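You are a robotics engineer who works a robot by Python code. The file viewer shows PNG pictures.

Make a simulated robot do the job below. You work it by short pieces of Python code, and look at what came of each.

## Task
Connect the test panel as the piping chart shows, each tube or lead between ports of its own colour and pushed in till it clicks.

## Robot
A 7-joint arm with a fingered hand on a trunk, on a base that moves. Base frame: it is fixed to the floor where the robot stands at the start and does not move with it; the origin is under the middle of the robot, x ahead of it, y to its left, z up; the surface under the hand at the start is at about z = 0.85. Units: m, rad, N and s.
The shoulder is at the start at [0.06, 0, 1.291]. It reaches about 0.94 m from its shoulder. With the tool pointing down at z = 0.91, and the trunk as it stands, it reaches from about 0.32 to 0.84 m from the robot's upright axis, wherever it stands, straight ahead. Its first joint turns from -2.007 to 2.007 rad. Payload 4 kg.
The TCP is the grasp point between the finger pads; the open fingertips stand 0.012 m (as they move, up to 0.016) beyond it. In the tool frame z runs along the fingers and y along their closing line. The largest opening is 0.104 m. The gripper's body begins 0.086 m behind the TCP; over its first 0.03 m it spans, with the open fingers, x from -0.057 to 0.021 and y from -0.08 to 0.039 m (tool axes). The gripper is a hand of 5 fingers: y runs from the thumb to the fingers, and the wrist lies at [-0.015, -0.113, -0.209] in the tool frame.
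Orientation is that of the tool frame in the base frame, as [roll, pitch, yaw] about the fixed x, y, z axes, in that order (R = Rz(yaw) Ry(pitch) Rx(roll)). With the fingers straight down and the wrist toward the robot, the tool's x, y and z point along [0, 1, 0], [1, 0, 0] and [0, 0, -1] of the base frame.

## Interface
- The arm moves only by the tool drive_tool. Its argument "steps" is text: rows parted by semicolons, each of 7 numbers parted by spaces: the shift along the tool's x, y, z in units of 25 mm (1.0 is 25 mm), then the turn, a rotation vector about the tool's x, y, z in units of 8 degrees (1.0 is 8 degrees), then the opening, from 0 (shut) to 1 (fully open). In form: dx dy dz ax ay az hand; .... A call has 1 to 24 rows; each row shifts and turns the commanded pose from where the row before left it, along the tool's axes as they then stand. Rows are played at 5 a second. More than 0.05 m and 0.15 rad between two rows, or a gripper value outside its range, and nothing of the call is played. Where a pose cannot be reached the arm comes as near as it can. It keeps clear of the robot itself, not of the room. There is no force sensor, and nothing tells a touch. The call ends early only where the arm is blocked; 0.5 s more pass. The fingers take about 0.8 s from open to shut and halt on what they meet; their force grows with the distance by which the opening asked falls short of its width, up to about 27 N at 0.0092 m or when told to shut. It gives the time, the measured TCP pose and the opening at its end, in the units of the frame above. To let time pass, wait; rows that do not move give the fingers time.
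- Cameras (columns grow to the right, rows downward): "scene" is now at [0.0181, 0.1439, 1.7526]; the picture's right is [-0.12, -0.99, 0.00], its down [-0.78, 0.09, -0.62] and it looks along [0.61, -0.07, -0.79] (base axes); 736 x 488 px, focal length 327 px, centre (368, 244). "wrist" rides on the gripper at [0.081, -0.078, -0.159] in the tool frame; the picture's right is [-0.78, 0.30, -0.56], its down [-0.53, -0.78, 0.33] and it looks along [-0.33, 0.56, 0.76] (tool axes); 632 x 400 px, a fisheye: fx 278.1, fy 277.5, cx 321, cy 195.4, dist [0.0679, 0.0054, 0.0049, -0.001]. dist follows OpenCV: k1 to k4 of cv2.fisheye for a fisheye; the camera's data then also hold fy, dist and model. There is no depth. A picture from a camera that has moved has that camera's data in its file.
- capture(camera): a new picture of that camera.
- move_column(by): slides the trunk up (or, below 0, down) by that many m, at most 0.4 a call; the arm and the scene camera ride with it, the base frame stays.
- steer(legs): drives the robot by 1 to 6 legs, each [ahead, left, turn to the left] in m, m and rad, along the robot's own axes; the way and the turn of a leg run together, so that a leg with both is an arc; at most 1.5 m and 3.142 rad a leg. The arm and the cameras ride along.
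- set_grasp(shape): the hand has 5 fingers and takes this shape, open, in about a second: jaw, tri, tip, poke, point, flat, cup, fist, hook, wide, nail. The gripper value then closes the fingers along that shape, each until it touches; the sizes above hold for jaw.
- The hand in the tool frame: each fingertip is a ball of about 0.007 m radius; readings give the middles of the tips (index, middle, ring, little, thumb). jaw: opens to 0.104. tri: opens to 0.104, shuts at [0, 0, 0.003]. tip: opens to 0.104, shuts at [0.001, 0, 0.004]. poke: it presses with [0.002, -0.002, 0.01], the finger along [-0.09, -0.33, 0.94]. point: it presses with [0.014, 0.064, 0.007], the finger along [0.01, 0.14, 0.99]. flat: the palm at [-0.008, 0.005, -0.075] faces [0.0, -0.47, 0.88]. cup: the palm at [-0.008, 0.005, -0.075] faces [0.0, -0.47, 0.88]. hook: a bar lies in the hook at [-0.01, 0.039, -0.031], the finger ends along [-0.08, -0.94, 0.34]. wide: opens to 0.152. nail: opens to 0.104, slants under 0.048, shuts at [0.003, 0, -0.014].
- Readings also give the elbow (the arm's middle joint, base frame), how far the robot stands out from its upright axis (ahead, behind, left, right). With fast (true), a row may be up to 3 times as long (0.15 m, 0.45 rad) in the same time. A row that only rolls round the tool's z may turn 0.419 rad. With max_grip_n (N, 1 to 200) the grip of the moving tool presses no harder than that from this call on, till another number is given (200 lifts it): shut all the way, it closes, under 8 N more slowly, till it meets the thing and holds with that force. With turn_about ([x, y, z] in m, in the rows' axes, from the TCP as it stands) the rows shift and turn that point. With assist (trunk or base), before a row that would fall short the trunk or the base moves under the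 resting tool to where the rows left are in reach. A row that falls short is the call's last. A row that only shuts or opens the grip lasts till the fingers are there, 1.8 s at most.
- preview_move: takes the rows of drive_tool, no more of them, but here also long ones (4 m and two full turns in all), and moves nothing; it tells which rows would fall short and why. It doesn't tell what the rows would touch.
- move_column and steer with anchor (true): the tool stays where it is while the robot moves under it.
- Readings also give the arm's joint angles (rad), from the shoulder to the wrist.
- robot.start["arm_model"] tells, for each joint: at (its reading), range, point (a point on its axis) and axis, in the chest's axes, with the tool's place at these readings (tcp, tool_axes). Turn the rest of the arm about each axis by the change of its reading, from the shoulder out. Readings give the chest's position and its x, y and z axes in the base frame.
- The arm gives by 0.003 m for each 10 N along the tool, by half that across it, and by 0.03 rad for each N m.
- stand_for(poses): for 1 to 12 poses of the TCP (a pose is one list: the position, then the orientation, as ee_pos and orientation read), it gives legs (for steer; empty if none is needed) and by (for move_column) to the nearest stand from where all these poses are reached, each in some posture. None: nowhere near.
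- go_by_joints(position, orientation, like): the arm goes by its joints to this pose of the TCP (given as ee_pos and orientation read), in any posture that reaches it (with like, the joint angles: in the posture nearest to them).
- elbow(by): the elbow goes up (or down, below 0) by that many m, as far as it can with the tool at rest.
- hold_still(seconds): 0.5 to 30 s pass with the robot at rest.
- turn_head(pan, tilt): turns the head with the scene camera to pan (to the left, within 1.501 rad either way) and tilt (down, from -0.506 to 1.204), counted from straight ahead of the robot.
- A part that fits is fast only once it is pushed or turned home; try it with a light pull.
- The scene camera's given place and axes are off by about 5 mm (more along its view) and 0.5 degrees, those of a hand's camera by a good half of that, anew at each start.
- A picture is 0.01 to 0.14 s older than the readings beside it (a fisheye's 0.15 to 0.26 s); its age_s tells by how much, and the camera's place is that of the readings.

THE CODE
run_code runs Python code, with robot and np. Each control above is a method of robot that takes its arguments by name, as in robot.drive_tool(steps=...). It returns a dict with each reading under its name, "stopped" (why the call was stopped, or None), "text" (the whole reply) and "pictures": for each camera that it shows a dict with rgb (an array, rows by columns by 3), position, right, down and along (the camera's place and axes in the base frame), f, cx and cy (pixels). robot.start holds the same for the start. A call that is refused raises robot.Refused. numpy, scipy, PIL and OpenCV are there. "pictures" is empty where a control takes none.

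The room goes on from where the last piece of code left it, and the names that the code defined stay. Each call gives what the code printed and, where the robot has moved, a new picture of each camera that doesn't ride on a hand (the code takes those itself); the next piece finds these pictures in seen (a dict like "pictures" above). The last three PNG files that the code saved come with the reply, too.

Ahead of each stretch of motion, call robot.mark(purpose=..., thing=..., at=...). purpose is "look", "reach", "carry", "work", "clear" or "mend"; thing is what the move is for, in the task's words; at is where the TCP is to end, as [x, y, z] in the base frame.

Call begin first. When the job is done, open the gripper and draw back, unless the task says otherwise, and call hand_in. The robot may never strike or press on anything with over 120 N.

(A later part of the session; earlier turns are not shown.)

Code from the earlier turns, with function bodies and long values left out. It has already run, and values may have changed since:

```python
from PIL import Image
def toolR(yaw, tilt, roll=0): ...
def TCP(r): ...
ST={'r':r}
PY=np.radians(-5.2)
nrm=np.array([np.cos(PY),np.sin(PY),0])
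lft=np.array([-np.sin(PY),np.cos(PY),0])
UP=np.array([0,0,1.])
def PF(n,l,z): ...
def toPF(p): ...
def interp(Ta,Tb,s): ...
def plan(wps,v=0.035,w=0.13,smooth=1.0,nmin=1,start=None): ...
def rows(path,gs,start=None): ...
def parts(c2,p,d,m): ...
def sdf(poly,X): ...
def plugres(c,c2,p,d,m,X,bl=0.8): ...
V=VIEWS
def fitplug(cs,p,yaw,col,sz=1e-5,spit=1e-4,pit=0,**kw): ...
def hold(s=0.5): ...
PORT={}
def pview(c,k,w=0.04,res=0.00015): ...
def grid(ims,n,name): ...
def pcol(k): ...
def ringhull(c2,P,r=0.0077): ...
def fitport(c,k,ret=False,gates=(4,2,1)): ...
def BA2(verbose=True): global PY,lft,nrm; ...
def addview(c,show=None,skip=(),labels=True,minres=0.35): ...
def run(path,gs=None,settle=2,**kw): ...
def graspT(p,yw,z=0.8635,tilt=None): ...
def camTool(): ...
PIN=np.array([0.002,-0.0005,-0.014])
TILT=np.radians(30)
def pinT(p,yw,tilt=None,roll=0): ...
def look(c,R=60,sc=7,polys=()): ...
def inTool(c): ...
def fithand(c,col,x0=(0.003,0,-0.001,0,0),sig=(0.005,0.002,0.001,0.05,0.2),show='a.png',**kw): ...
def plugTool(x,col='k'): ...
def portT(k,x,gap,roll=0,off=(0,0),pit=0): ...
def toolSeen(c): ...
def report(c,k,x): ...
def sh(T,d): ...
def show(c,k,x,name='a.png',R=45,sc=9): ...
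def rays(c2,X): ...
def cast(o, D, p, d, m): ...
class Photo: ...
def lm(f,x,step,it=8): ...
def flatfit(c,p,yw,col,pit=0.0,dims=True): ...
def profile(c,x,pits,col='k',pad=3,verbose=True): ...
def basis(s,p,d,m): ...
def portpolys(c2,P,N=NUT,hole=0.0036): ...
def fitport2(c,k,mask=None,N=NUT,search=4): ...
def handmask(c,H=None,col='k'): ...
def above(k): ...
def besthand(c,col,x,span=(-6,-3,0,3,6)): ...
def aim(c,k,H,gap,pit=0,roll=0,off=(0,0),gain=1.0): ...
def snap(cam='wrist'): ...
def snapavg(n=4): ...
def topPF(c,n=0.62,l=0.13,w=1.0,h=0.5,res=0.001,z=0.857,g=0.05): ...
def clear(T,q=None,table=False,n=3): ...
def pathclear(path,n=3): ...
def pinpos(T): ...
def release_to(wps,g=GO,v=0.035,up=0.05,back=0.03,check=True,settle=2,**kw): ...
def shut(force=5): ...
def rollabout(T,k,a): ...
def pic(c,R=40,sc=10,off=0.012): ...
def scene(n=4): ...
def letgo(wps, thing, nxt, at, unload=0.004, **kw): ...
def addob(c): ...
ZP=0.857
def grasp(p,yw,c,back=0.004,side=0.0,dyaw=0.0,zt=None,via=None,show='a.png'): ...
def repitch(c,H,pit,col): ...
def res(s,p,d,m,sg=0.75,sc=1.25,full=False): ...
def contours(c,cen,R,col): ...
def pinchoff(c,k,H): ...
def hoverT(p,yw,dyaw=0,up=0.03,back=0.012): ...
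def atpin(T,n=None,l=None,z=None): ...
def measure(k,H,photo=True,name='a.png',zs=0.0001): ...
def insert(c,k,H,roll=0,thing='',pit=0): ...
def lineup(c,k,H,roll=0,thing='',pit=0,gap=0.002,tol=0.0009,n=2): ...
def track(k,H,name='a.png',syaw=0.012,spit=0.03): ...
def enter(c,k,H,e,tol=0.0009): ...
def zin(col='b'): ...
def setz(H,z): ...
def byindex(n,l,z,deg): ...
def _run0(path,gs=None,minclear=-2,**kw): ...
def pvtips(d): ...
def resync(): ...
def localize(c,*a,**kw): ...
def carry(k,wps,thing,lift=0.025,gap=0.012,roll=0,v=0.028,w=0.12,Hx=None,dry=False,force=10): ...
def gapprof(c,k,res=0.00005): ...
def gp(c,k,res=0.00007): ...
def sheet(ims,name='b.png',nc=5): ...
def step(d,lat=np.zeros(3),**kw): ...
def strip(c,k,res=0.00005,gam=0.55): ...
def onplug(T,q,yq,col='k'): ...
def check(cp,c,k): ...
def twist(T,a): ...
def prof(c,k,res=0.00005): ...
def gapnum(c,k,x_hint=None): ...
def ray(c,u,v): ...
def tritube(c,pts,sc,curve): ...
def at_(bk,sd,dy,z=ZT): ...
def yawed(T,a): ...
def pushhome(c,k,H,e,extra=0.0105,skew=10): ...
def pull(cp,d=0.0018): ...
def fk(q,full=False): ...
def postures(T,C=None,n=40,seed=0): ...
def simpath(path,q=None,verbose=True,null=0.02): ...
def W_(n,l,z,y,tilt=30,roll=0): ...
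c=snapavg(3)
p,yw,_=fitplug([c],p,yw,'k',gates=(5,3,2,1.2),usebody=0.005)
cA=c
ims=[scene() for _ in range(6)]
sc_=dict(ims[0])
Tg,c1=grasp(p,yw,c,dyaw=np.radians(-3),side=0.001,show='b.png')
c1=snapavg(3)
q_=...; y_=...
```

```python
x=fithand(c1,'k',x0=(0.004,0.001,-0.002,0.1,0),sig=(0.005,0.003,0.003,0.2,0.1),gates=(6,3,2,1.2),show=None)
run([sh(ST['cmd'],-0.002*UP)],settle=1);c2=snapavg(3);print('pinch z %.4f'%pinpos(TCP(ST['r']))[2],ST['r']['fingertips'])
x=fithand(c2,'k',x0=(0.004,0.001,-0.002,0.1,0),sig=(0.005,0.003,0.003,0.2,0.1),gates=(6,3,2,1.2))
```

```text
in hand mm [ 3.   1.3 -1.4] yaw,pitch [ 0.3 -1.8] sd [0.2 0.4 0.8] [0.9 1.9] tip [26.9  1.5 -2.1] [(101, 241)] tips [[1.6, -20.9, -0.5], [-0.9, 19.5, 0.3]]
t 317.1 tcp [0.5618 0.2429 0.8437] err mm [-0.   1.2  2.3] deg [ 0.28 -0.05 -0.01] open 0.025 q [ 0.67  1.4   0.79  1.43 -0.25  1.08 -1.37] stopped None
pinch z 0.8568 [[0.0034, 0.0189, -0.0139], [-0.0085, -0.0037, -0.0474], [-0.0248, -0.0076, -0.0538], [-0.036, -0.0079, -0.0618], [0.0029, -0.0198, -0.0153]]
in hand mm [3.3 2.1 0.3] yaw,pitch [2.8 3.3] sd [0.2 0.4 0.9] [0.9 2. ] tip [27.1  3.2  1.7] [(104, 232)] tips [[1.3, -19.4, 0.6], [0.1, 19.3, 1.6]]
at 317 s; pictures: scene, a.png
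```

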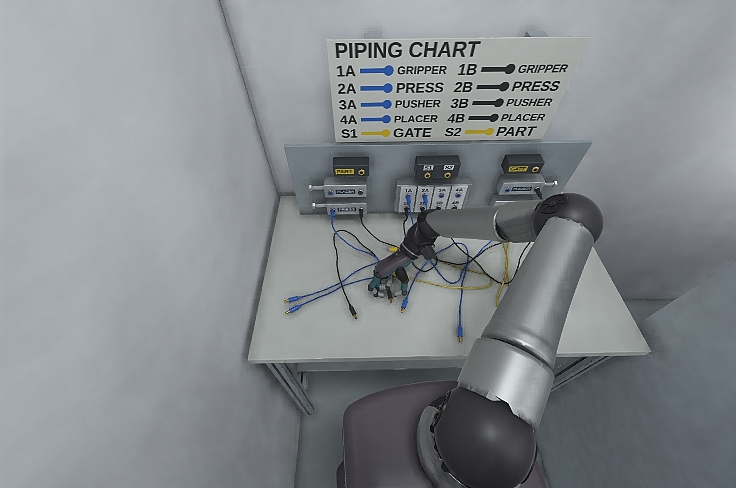

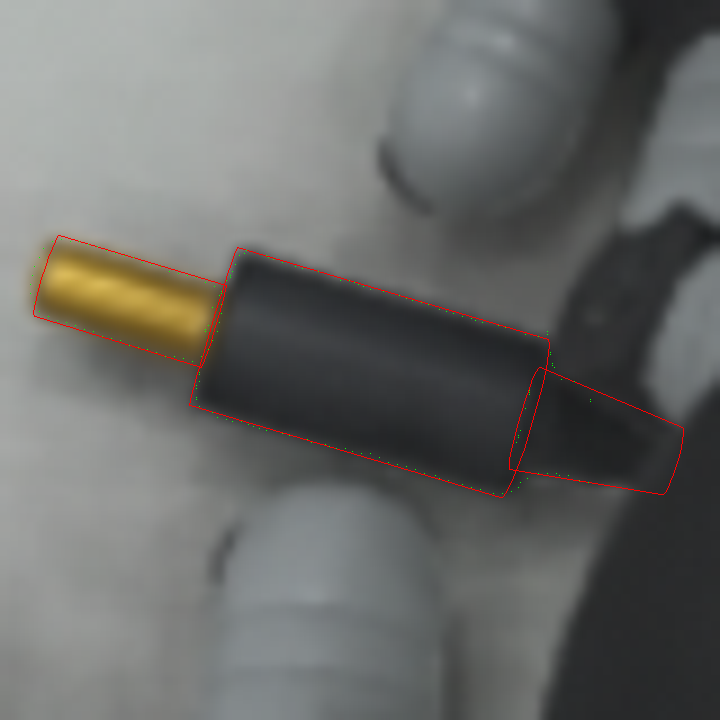

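```python
shut();k='4B'
H=np.array([0.0035,0.0017,zin('k'),np.radians(4),np.radians(5)]);print(H)
for rr in (15,20,25,30,35):print(rr,clear(portT(k,H,-0.016,roll=np.radians(rr))),clear(yawed(portT(k,H,-0.016,roll=np.radians(rr)),np.radians(-6))))
ROLL=np.radians(30)
wps=[(W_(0,0,0,155),0.555,0.275,0.925),(W_(0,0,0,90),0.585,0.21,0.97),(W_(0,0,0,25,roll=12),0.65,0.11,0.975),(W_(0,0,0,0,roll=27),0.715,0.072,0.945)]
path=carry(k,wps,'black plug to 4B',lift=0.025,Hx=H,roll=ROLL,dry=True,w=0.13)
_=simpath(path[::2])
```

```text
t 317.9 tcp [0.562  0.2434 0.8437] err mm [0.2 1.7 2.3] deg [ 0.37 -0.05 -0.01] open 0.0116 q [ 0.67  1.4   0.79  1.43 -0.25  1.08 -1.37] stopped None
[0.0032, 0.0116, -0.0123] [0.0029, -0.0156, -0.0146]
[ 0.0035  0.0017 -0.0015  0.0698  0.0873]
15 [(-1, 'S', 'cam'), (9, 'valve', 'tIP'), (10, 'plug3B', 'tIP')] [(-1, 'S', 'cam'), (5, 'valve', 'tIP'), (11, 'plug3B', 'tIP')]
20 [(1, 'S', 'cam'), (9, 'valve', 'tIP'), (13, 'plug3B', 'tIP')] [(2, 'S', 'cam'), (6, 'valve', 'tIP'), (13, 'plug3B', 'tIP')]
25 [(9, 'valve', 'tIP'), (10, 'S', 'cam'), (16, 'plug3B', 'tIP')] [(6, 'valve', 'tIP'), (11, 'S', 'cam'), (14, 'vbase', 'tIP')]
30 [(9, 'valve', 'tIP'), (17, 'vbase', 'tIP'), (19, 'plug3B', 'tIP')] [(6, 'valve', 'tIP'), (14, 'vbase', 'tIP'), (19, 'plug3B', 'tIP')]
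35 [(9, 'valve', 'tIP'), (17, 'vbase', 'tIP'), (22, 'plug3B', 'tIP')] [(6, 'valve', 'tIP'), (15, 'vbase', 'tIP'), (22, 'plug3B', 'tIP')]
end clear [(9, 'valve', 'tIP'), (17, 'vbase', 'tIP'), (19, 'plug3B', 'tIP')]
[(20, 'plug3B', 'tIP', 31), (30, 'S', 'cam', 31), (37, 'valve', 'tIP', 31)] 32
every row is in reach

[0.544 0.289 0.859] [ 0.63  1.36  0.71  1.43 -0.15  1.07 -1.43] dq 0.10 err 0.0000 [(71, 'plug2A', 'w3')]
[0.544 0.289 0.875] [ 0.6   1.3   0.67  1.45 -0.07  1.08 -1.47] dq 0.08 err 0.0000 [(77, 'plug2A', 'w3')]
[0.548 0.284 0.894] [ 0.66  1.23  0.66  1.53  0.03  0.99 -1.43] dq 0.11 err 0.0000 [(101, 'plug2A', 'w3')]
[0.554 0.276 0.92 ] [ 0.77  1.14  0.68  1.65  0.15  0.84 -1.35] dq 0.14 err 0.0000 [(133, 'plug1A', 'p4')]
[0.561 0.262 0.934] [ 0.88  1.08  0.71  1.76  0.25  0.68 -1.29] dq 0.16 err 0.0000 [(131, 'plug1A', 'p2')]
[0.568 0.247 0.944] [ 1.01  1.05  0.76  1.87  0.33  0.5  -1.22] dq 0.18 err 0.0000 [(136, 'plug1A', 'p2')]
[0.575 0.233 0.954] [ 1.13  1.04  0.84  1.98  0.38  0.29 -1.13] dq 0.21 err 0.0000 [(142, 'plug2A', 'p2')]
[0.581 0.218 0.964] [ 1.23  1.04  0.93  2.08  0.36  0.06 -0.97] dq 0.23 err 0.0000 [(135, 'plug1A', 'iPIP')]
[0.591 0.201 0.97 ] [ 1.26  1.02  0.96  2.15  0.32 -0.14 -0.73] dq 0.24 err 0.0000 [(127, 'plug2A', 'iPIP')]
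[0.605 0.178 0.971] [ 1.21  0.95  0.9   2.16  0.32 -0.27 -0.45] dq 0.28 err 0.0000 [(119, 'plug2A', 'iPIP')]
[0.62  0.156 0.973] [ 1.08  0.85  0.79  2.15  0.39 -0.35 -0.18] dq 0.27 err 0.0000 [(120, 'plug2A', 'iPIP')]
[0.634 0.134 0.974] [ 0.87  0.74  0.59  2.12  0.54 -0.37  0.04] dq 0.22 err 0.0000 [(124, 'plug3B', 'iPIP')]
[0.65  0.112 0.973] [ 0.59  0.68  0.32  2.05  0.81 -0.31  0.16] dq 0.28 err 0.0000 [(120, 'plug3B', 'iDIP')]
[0.68  0.093 0.961] [ 0.31  0.73 -0.02  1.9   1.19 -0.12  0.14] dq 0.38 err 0.0000 [(104, 'plug3B', 'iDIP')]
[0.714 0.076 0.945] [-0.06  0.91 -0.53  1.72  1.09  0.26  0.69] dq 0.55 err 0.0000 [(72, 'plug3B', 'tIP')]
[0.757 0.072 0.921] [-0.09  1.09 -0.64  1.45  0.89  0.51  1.06] dq 0.37 err 0.0000 [(27, 'plug3B', 'tIP')]
at 318 s; pictures: scene
```

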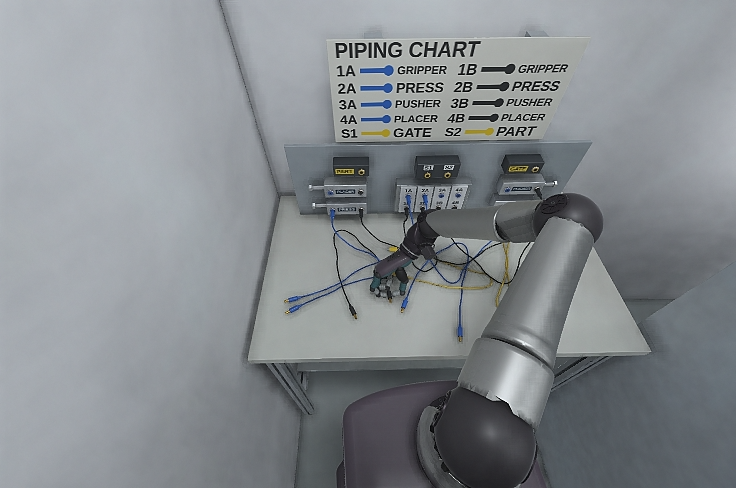

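```python
c=snapavg(3)
x=fithand(c,'k',x0=H,sig=(0.005,0.003,0.001,0.2,0.1),gates=(6,3,2,1.2))
```

```text
in hand mm [ 3.4  0.7 -1.1] yaw,pitch [1.7 1.4] sd [0.2 0.3 0.7] [0.9 1.9] tip [27.3  1.4 -0.5] [(100, 201)] tips [[1.9, -12.1, -0.9], [0.5, 15.1, 1.0]]
at 318 s; pictures: a.png
```

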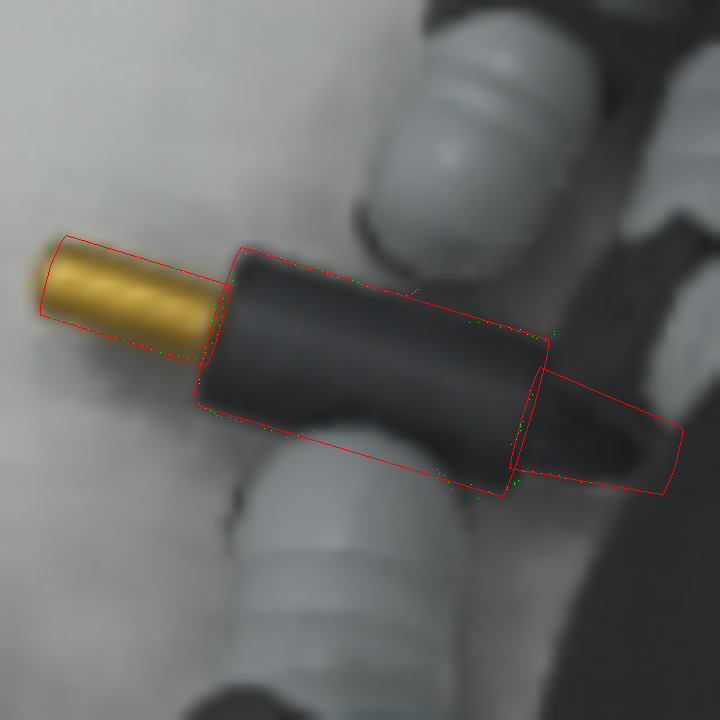

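```python
def carry(k,wps,thing,lift=0.025,gap=0.012,roll=0,v=0.028,w=0.12,Hx=None,dry=False,force=10,hold=1,meas=True):
    col=pcol(k);H=np.array([0.0038,0.0017,zin(col),np.radians(4),np.radians(4)]) if Hx is None else Hx
    Tg=ST['cmd'];Tq=portT(k,H,gap,roll=roll);print('end clear',clear(portT(k,H,-0.016,roll=roll)))
    W=[atpin(interp(Tg,Tq,s) if np.isscalar(s) else s,n,l,z) for s,n,l,z in wps]+[sh(Tq,-0.018*nrm+0.003*UP),Tq]
    path=plan([sh(Tg,lift*UP if np.isscalar(lift) else lift)],v=0.012)[:-1];path+=plan(W,v=v,w=w,smooth=1.0,start=path[-1]);print(pathclear(path),len(path))
    pv=path if len(path)<=24 else [path[i] for i in np.unique(np.linspace(0,len(path)-1,24).round().astype(int))]
    t=robot.preview_move(steps='; '.join(rows(pv,[ST['g']]*len(pv))))['text'];print(t.split('fingertips')[0])
    if dry:return path
    assert 'every row is in reach' in t
    robot.mark(purpose='carry',thing=thing,at=Tq[:3,3].tolist())
    run([Tg]*hold+path,max_grip_n=force)
    return measure(k,H) if meas else None
c,H,e=carry(k,wps,'black plug to 4B',lift=0.025,Hx=H,roll=ROLL,w=0.13,force=13,hold=2)
Image.fromarray(c['rgb']).resize((1264,800),Image.LANCZOS).save('b.png')
```

```text
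end clear [(9, 'valve', 'tIP'), (17, 'vbase', 'tIP'), (19, 'plug3B', 'tIP')]
[(20, 'plug3B', 'tIP', 31), (30, 'S', 'cam', 31), (37, 'valve', 'tIP', 31)] 32
every row is in reach

t 325.8 tcp [0.7735 0.0129 0.9061] err mm [-3.6  1.7 -0.6] deg [-0.11  0.14 -0.18] open 0.0061 q [ 0.86  1.24  0.92  1.41  1.69 -0.85 -0.66] stopped None
in hand mm [ 3.6  0.7 -1.5] yaw,pitch [5.7 5.8] sd [0.1 0.1 0.1] [0.6 1.1] tip [27.2  3.1  0.9] [(101, 168)] tips [[2.9, -9.2, 0.8], [-0.1, 12.5, 0.8]]
photo {0: 15.0, 3: 0.0, 6: 12.0, 9: 47.0, 12: 74.0} -> mm [ 3.6  0.7 -1.5] yaw,pitch [4.9 3.2]
loc [ 0.8  1.5  0.4 -1.7  2.9 -1.1] {'3A': [0.1, 0.6], '4A': [0.3, 0.3], '4B': [-0.0, -0.1]}
tip rel. port (n,l,z) mm [-17.    1.1  -1.1] dir yaw,pitch [ 1.5 -1.2] seen-cmd [-5.   1.3 -0.1] [-0.12  0.14 -0.16]
at 326 s; pictures: scene, a.png, b.png
```

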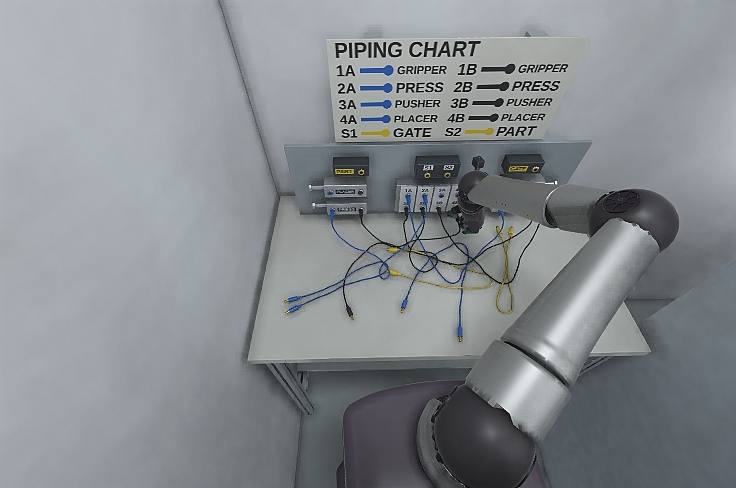

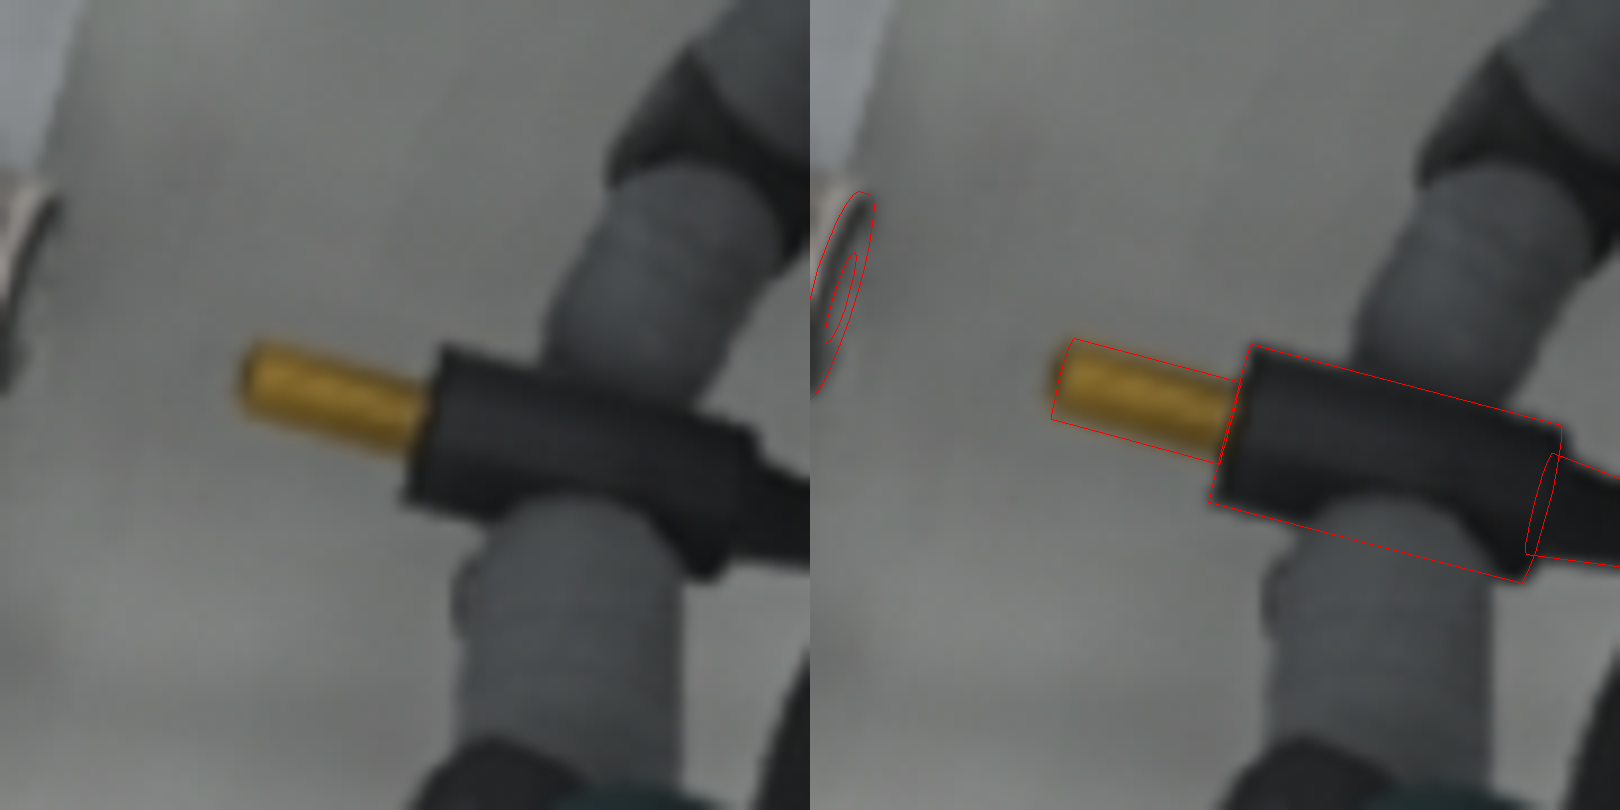

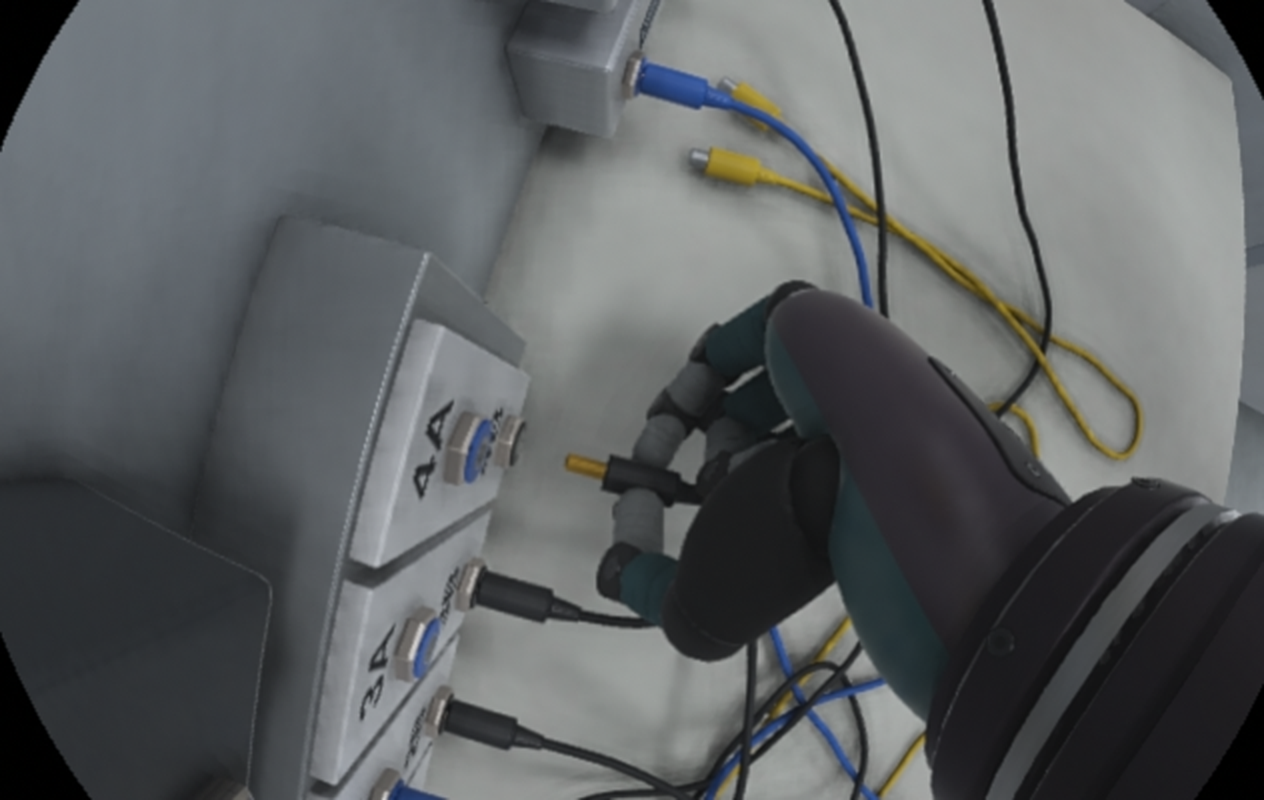

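```python
c4=snapavg(6);localize(c4,H,'k',only=[k]+above(k))
def freez(c,col,H):
    x=fithand(c,col,x0=H,sig=(0.005,0.003,0.003,0.2,0.15),show=None,gates=(3,2,1.2))
    ft_=(np.array(c['r']['fingertips'])[[0,4]]-PIN)@toolR(0,TILT).T;m=ft_.mean(0)
    print('   y at pinch - mid tips %.2f, z at pinch - mid tips %.2f'%((x[1]+(m[0]-x[0])*np.tan(x[3])-m[1])*1e3,(x[2]+(m[0]-x[0])*np.tan(x[4])-m[2])*1e3));return x
_=freez(c4,'k',H);_=freez(c,'k',H)
for v in V:
    if v['cam']=='wrist' and 'ob' in v and v['ob']:
        a=toPF(pinpos(TCP(v['r'])))
        if 0.755<a[0]<0.779 and v['r']['opening']<0.008 and v['id']<c['id']:
            kk=min(PORT,key=lambda j:np.linalg.norm(PORT[j]-pinpos(TCP(v['r']))));print(v['id'],kk,end=' ')
            try:_=freez(v,pcol(kk),np.array([0.004,0.0015,-0.0014,0.03,0.1]))
            except Exception as ex:print(ex)
```

```text
loc [ 0.8  1.5  0.4 -1.7  2.9 -1.1] {'3A': [0.1, 0.6], '4A': [0.3, 0.4], '4B': [-0.0, -0.1]}
in hand mm [3.2 2.5 2.3] yaw,pitch [4.2 2.7] sd [0.2 0.4 0.8] [0.8 1.8] tip [27.   4.2  3.4] [(101, 165)] tips [[2.9, -9.2, 0.8], [-0.1, 12.5, 0.8]]
   y at pinch - mid tips 0.68, z at pinch - mid tips 1.40
in hand mm [3.2 2.4 2.2] yaw,pitch [4.2 2.9] sd [0.2 0.4 0.8] [0.8 1.7] tip [27.   4.2  3.4] [(101, 171)] tips [[2.9, -9.2, 0.8], [-0.1, 12.5, 0.8]]
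   y at pinch - mid tips 0.66, z at pinch - mid tips 1.35
22 1B in hand mm [3.4 3.3 0.6] yaw,pitch [-9.   7.2] sd [0.1 0.4 0.9] [0.8 1.8] tip [26.8 -0.4  3.6] [(96, 201)] tips [[3.1, -8.6, -0.1], [1.5, 12.4, 1.9]]
   y at pinch - mid tips 1.55, z at pinch - mid tips -0.39
32 GRIPb in hand mm [3.4 2.3 1. ] yaw,pitch [5.1 6.3] sd [0.1 0.4 0.9] [0.5 1.1] tip [27.   4.4  3.6] [(102, 157)] tips [[1.3, -10.4, -0.1], [0.1, 11.9, 1.6]]
   y at pinch - mid tips 1.28, z at pinch - mid tips -0.05
33 GRIPb in hand mm [ 3.5  1.6 -0.3] yaw,pitch [3.3 3.3] sd [0.2 0.4 0.9] [0.9 1.9] tip [27.3  3.   1.1] [(99, 165)] tips [[1.3, -10.4, -0.1], [0.1, 11.9, 1.6]]
   y at pinch - mid tips 0.71, z at pinch - mid tips -1.19
42 GRIPa in hand mm [ 9.2  2.8 -1.1] yaw,pitch [10.6  3.8] sd [0.2 0.4 1. ] [1.  2.2] tip [32.6  7.1  0.5] [(98, 175)] tips [[2.4, -9.3, 0.0], [0.5, 12.9, -0.2]]
   y at pinch - mid tips -0.47, z at pinch - mid tips -1.50
43 GRIPa in hand mm [ 9.2  2.2 -2.2] yaw,pitch [10.3  3.4] sd [0.3 0.5 1.1] [1.  2.2] tip [32.6  6.5 -0.8] [(98, 175)] tips [[1.6, -8.4, 0.2], [0.5, 12.9, -0.2]]
   y at pinch - mid tips -1.48, z at pinch - mid tips -2.74
50 3B in hand mm [3.2 2.5 2.2] yaw,pitch [6.5 4.7] sd [0.1 0.4 0.9] [0.6 1.3] tip [26.8  5.3  4.2] [(105, 152)] tips [[2.3, -10.4, -0.3], [0.2, 12.4, 1.7]]
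   y at pinch - mid tips 1.32, z at pinch - mid tips 1.35
54 3B in hand mm [ 2.1  2.7 -0.3] yaw,pitch [1.3 3.7] sd [0.2 0.4 0.9] [0.8 1.8] tip [25.9  3.2  1.3] [(99, 154)] tips [[1.8, -8.5, 0.3], [0.2, 12.4, 1.7]]
   y at pinch - mid tips 0.72, z at pinch - mid tips -1.38
63 PUSHb in hand mm [3.5 2.8 0.8] yaw,pitch [6.1 5.1] sd [0.1 0.4 0.9] [0.5 1.1] tip [27.2  5.4  2.9] [(103, 165)] tips [[2.0, -8.5, 0.3], [-0.1, 13.4, 0.9]]
   y at pinch - mid tips 0.12, z at pinch - mid tips -0.03
64 PUSHb in hand mm [3.4 2.9 0.8] yaw,pitch [4.7 2.2] sd [0.2 0.4 0.8] [0.8 1.8] tip [27.2  4.8  1.8] [(102, 167)] tips [[2.0, -8.5, 0.3], [-0.1, 13.4, 0.9]]
   y at pinch - mid tips 0.21, z at pinch - mid tips 0.17
79 2B in hand mm [0.6 1.8 0.5] yaw,pitch [5.6 3.9] sd [0.1 0.4 0.9] [0.6 1.2] tip [24.3  4.1  2.1] [(103, 146)] tips [[2.4, -9.5, 0.4], [-0.1, 12.7, 0.9]]
   y at pinch - mid tips 0.22, z at pinch - mid tips -0.10
89 PRESa in hand mm [ 3.9 -0.1 -3.2] yaw,pitch [-2.2  7.7] sd [0.2 0.5 1.1] [2.  4.3] tip [27.6 -1.  -0. ] [(92, 153)] tips [[0.7, -9.9, 0.3], [1.0, 12.8, 1.6]]
   y at pinch - mid tips -1.46, z at pinch - mid tips -4.58
90 PRESa in hand mm [ 3.9 -0.2 -3.3] yaw,pitch [-2.2  7.7] sd [0.2 0.5 1.1] [1.9 4.1] tip [27.6 -1.1 -0.2] [(93, 154)] tips [[0.7, -9.9, 0.3], [1.0, 12.8, 1.6]]
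   y at pinch - mid tips -1.52, z at pinch - mid tips -4.73
118 PRESb in hand mm [4.4 2.2 0.3] yaw,pitch [4.2 7.1] sd [0.1 0.4 0.8] [0.7 1.5] tip [28.1  3.9  3.3] [(103, 163)] tips [[1.6, -9.0, -0.1], [0.5, 12.3, 1.4]]
   y at pinch - mid tips 0.26, z at pinch - mid tips -0.74
119 PRESb in hand mm [4.3 2.2 0.4] yaw,pitch [3.7 6.4] sd [0.1 0.4 0.9] [0.7 1.5] tip [28.   3.7  3. ] [(102, 164)] tips [[1.6, -9.0, -0.1], [0.5, 12.3, 1.4]]
   y at pinch - mid tips 0.30, z at pinch - mid tips -0.65
151 1A in hand mm [ 8.8 -0.9 -6.2] yaw,pitch [1.4 7.5] sd [0.2 0.6 1.2] [1.9 4.1] tip [32.5 -0.3 -3. ] [(93, 153)] tips [[1.8, -9.6, 0.1], [-0.1, 12.3, 1.6]]
   y at pinch - mid tips -2.40, z at pinch - mid tips -8.05
152 1A in hand mm [ 8.9 -1.6 -7.9] yaw,pitch [1.1 7.6] sd [0.3 0.6 1.3] [1.5 3.2] tip [32.6 -1.1 -4.7] [(91, 152)] tips [[1.8, -9.6, 0.1], [-0.1, 12.3, 1.6]]
   y at pinch - mid tips -3.06, z at pinch - mid tips -9.79
153 1A in hand mm [ 8.9 -1.8 -8.4] yaw,pitch [1.1 7.6] sd [0.3 0.6 1.2] [1.1 2.3] tip [32.6 -1.3 -5.2] [(87, 153)] tips [[1.8, -9.6, 0.1], [-0.1, 12.3, 1.6]]
   y at pinch - mid tips -3.29, z at pinch - mid tips -10.28
161 2A in hand mm [ 5.9  0.1 -3.7] yaw,pitch [-3.1  8.7] sd [0.2 0.5 1.1] [1.3 3. ] tip [29.5 -1.2 -0.1] [(95, 157)] tips [[2.6, -9.4, -0.1], [0.6, 12.1, 0.7]]
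   y at pinch - mid tips -1.05, z at pinch - mid tips -4.66
162 2A in hand mm [ 5.9 -0.5 -5. ] yaw,pitch [-3.7  8.9] sd [0.2 0.5 1.2] [1.6 3.4] tip [29.5 -2.  -1.3] [(94, 155)] tips [[2.6, -9.4, -0.1], [0.6, 12.1, 0.7]]
   y at pinch - mid tips -1.53, z at pinch - mid tips -5.94
163 2A in hand mm [ 6.  -0.4 -5. ] yaw,pitch [-4.1  9.1] sd [0.2 0.6 1.2] [1.6 3.4] tip [29.6 -2.1 -1.2] [(93, 156)] tips [[2.6, -9.4, -0.1], [0.6, 12.1, 0.7]]
   y at pinch - mid tips -1.41, z at pinch - mid tips -6.00
164 2A in hand mm [ 6.1 -0.6 -5.5] yaw,pitch [-4.3  9.2] sd [0.2 0.6 1.2] [1.6 3.4] tip [29.6 -2.4 -1.7] [(92, 155)] tips [[2.6, -9.4, -0.1], [0.6, 12.1, 0.7]]
   y at pinch - mid tips -1.59, z at pinch - mid tips -6.51
at 326 s; pictures: none, as the robot has not moved
```

```python
H=setz(H,-0.0003);H[4]=np.radians(3.8);H=fithand(c4,'k',x0=H,sig=(0.005,0.003,0.0001,0.2,0.003),show=None,gates=(3,2,1.2));report(c4,k,H)
c,H,e=lineup(c4,k,H,ROLL,'black plug into 4B',pit=0,gap=0.0003)
```

```text
in hand mm [ 3.5  1.3 -0.3] yaw,pitch [4.7 3.8] sd [0.1 0.1 0.1] [0.2 0.2] tip [27.3  3.2  1.3] [(101, 163)] tips [[2.9, -9.2, 0.8], [-0.1, 12.5, 0.8]]
tip rel. port (n,l,z) mm [-16.9   0.7   0.4] dir yaw,pitch [ 1.  -0.8] seen-cmd [-5.   1.3 -0.1] [-0.13  0.14 -0.16]
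clear [(9, 'valve', 'tIP'), (17, 'vbase', 'tIP'), (18, 'plug3B', 'tIP')]
t 327.1 tcp [0.7871 0.0109 0.9062] err mm [-1.8  1.   0.2] deg [-0.12 -0.03  0.06] open 0.0061 q [ 0.84  1.25  0.92  1.37  1.69 -0.85 -0.65] stopped None
in hand mm [ 3.3  1.3 -0.3] yaw,pitch [3.7 1.2] sd [0.1 0.1 0.1] [0.9 1.8] tip [27.2  2.8  0.2] [(99, 161)] tips [[2.9, -9.2, 0.8], [-0.1, 12.5, 0.8]]
photo {-5: 51.0, -2: 29.0, 1: 10.0, 4: 0.0, 7: 30.0} -> mm [ 3.5  1.2 -0.3] yaw,pitch [5.2 2.9]
loc [ 0.9  0.5  0.2 -1.3  0.5 -0.3] {'4A': [0.4, 0.2], '4B': [-0.1, -0.0], '3A': [0.1, 0.2]}
tip rel. port (n,l,z) mm [-3.3  1.   0.3] dir yaw,pitch [ 1.  -0.5] seen-cmd [-3.   1.8  0.4] [-0.08  0.03  0.1 ]
at 327 s; pictures: scene, a.png
```

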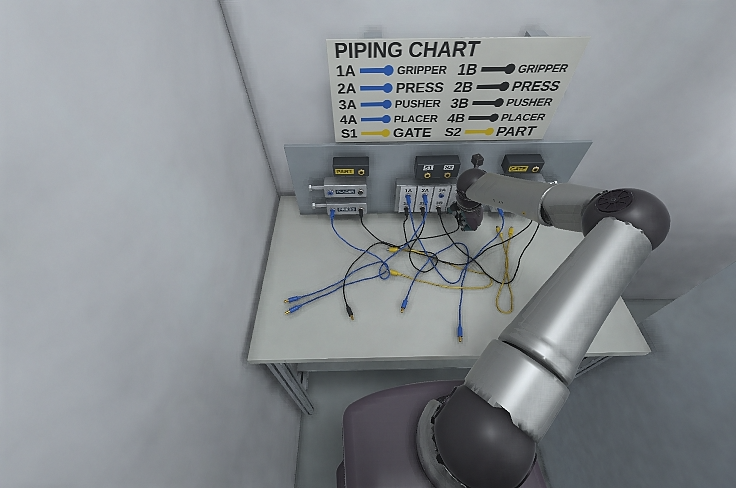

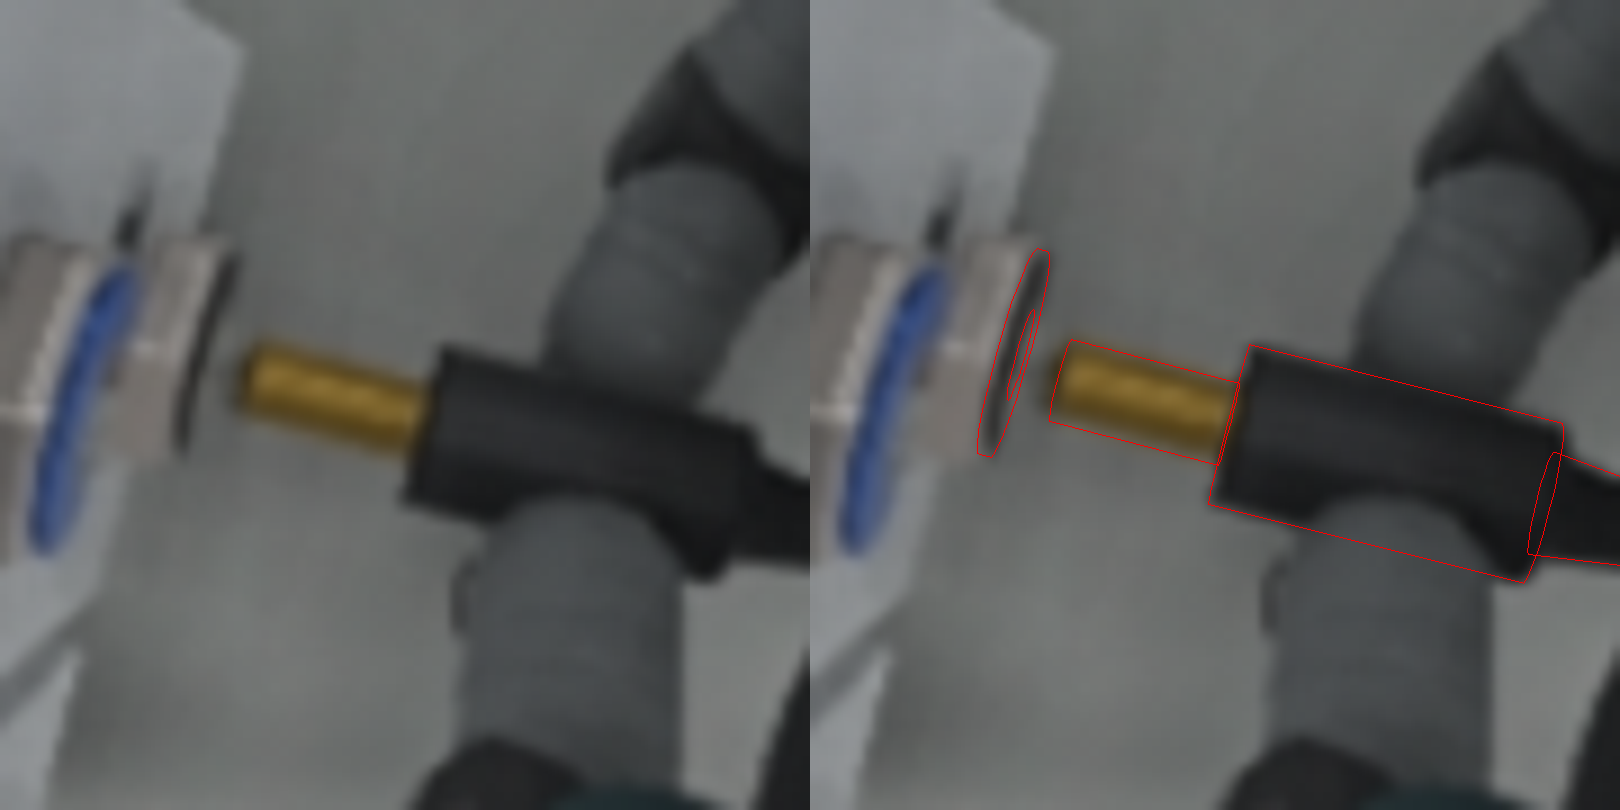

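```python
c,H2,e,ok=enter(c,k,H,e,tol=0.0006);print(ok)
```

```text
t 327.8 tcp [0.7892 0.0095 0.9046] err mm [-1.7  0.8 -1. ] deg [-0.12 -0.03  0.06] open 0.0061 q [ 0.84  1.25  0.91  1.36  1.69 -0.85 -0.65] stopped None
in hand mm [ 3.4  1.3 -0.3] yaw,pitch [4.5 2.9] sd [0.1 0.1 0.1] [0.3 0.2] tip [27.2  3.2  0.9] [(99, 160)] tips [[2.9, -9.2, 0.8], [-0.1, 12.5, 0.8]]
loc [ 0.7 -0.3  0.9 -0.5  2.2 -0.1] {'4A': [0.3, 0.3], '4B': [-0.0, -0.0]}
tip rel. port (n,l,z) mm [-1.4 -0.1 -0.8] dir yaw,pitch [ 0.4 -0.8] seen-cmd [-3.1  1.9 -0.3] [-0.09 -0.02  0.1 ]
t 330.2 tcp [0.7878 0.0107 0.9078] err mm [-3.3  1.9  1.4] deg [-0.12 -0.03  0.06] open 0.0061 q [ 0.84  1.25  0.92  1.36  1.69 -0.85 -0.66] stopped None
in hand mm [ 3.5  1.3 -0.3] yaw,pitch [4.6 2.9] sd [0.1 0.1 0.1] [0.3 0.2] tip [27.3  3.2  0.9] [(100, 170)] tips [[2.9, -9.2, 0.8], [-0.1, 12.5, 0.8]]
loc [ 1.2  0.1 -0.  -0.9  1.1 -1.1] {'4A': [0.5, -0.1], '4B': [-0.1, 0.0]}
tip rel. port (n,l,z) mm [-1.  -0.7  1.3] dir yaw,pitch [ 0.3 -0.7] seen-cmd [-2.9  1.1  1. ] [-0.16 -0.1   0.01]
NOT LINED UP
False
at 330 s; pictures: scene, a.png
```

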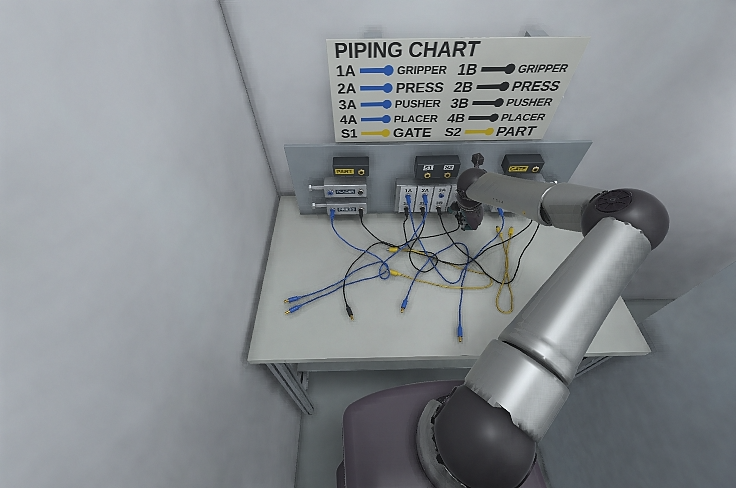

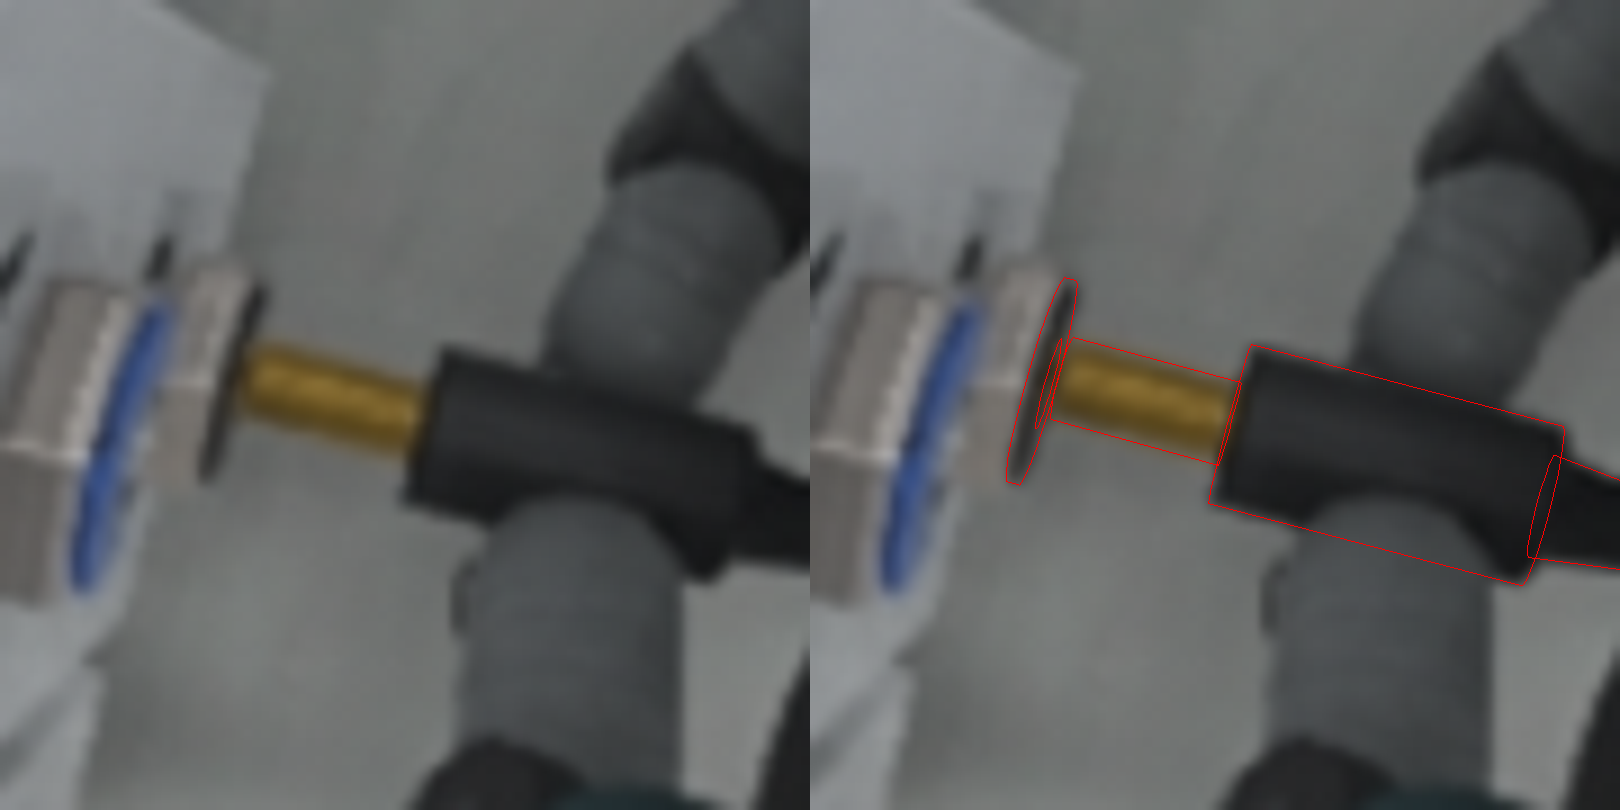

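```python
T1=sh(ST['cmd'],0.0006*lft-0.0006*UP)
run([T1,T1]+plan([sh(T1,0.0046*nrm)],v=0.002,start=T1))
c,H2,e=track(k,H2,'b.png');print(np.round(pinchoff(c,k,H2)*1000,1))
```

```text
t 332.4 tcp [0.7932 0.0104 0.9062] err mm [-2.6  1.4  0.4] deg [-0.12 -0.03  0.06] open 0.0049 q [ 0.83  1.26  0.92  1.35  1.7  -0.86 -0.66] stopped None
in hand mm [ 3.4  0.9 -0.3] yaw,pitch [5.8 2.9] sd [0.1 0.1 0.1] [0.3 0.2] tip [27.1  3.3  0.9] [(66, 193)] tips [[1.5, -9.2, -1.0], [0.2, 11.7, 0.1]]
loc [-0.2  0.2  0.5 -1.8 -0.5 -0.1] {'4A': [3.2, -0.3], '4B': [-0.1, 0.1]}
tip rel. port (n,l,z) mm [3.9 0.6 0.6] dir yaw,pitch [ 1.5 -0.1] seen-cmd [-2.5  1.8  0.8] [-0.04 -0.11  0.06]
[-23.9  -0.1   0.7]
at 332 s; pictures: scene, b.png
```

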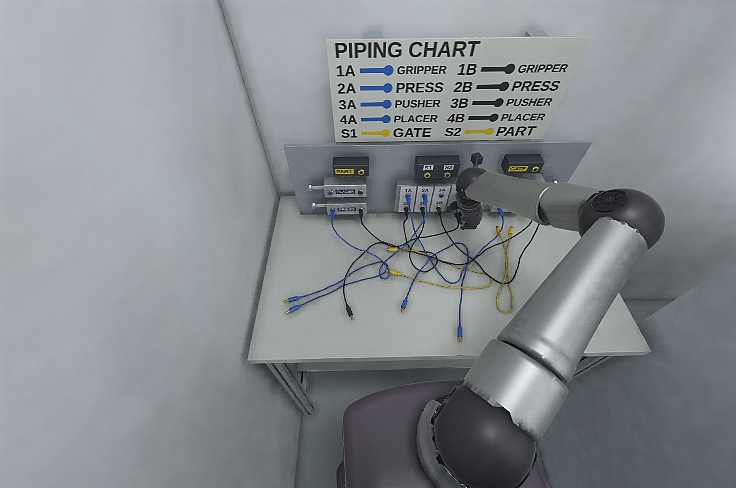

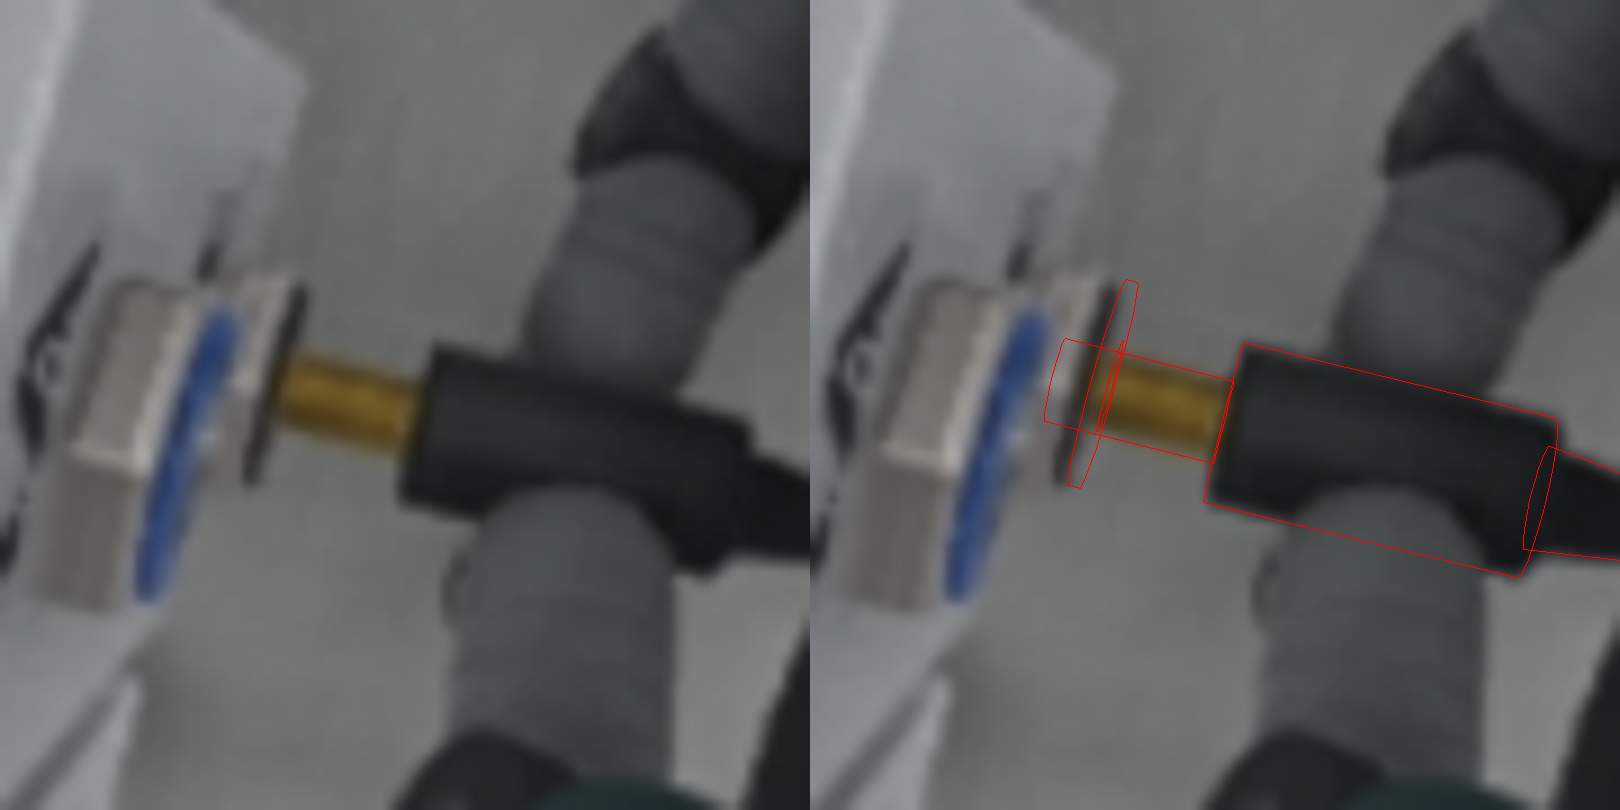

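```python
e=np.array([0.003,0.0004,0.0005]);cp=pushhome(c,k,H2,e)
Image.fromarray(cp['rgb']).crop((220,150,420,320)).resize((1200,1020),Image.LANCZOS).save('a.png')
```

```text
pinch off [-2.  -0.3  0.4] push 0.0199 turn -4.1904178006988975 off -0.002645405016540541
t 335.5 tcp [0.8073 0.0091 0.9065] err mm [-8.7  1.4  1. ] deg [ 0.25 -0.02 -0.21] open 0.0049 q [ 0.78  1.28  0.91  1.27  1.72 -0.9  -0.62] stopped None
push lag 8.8
at 336 s; pictures: scene, b.png, a.png
```

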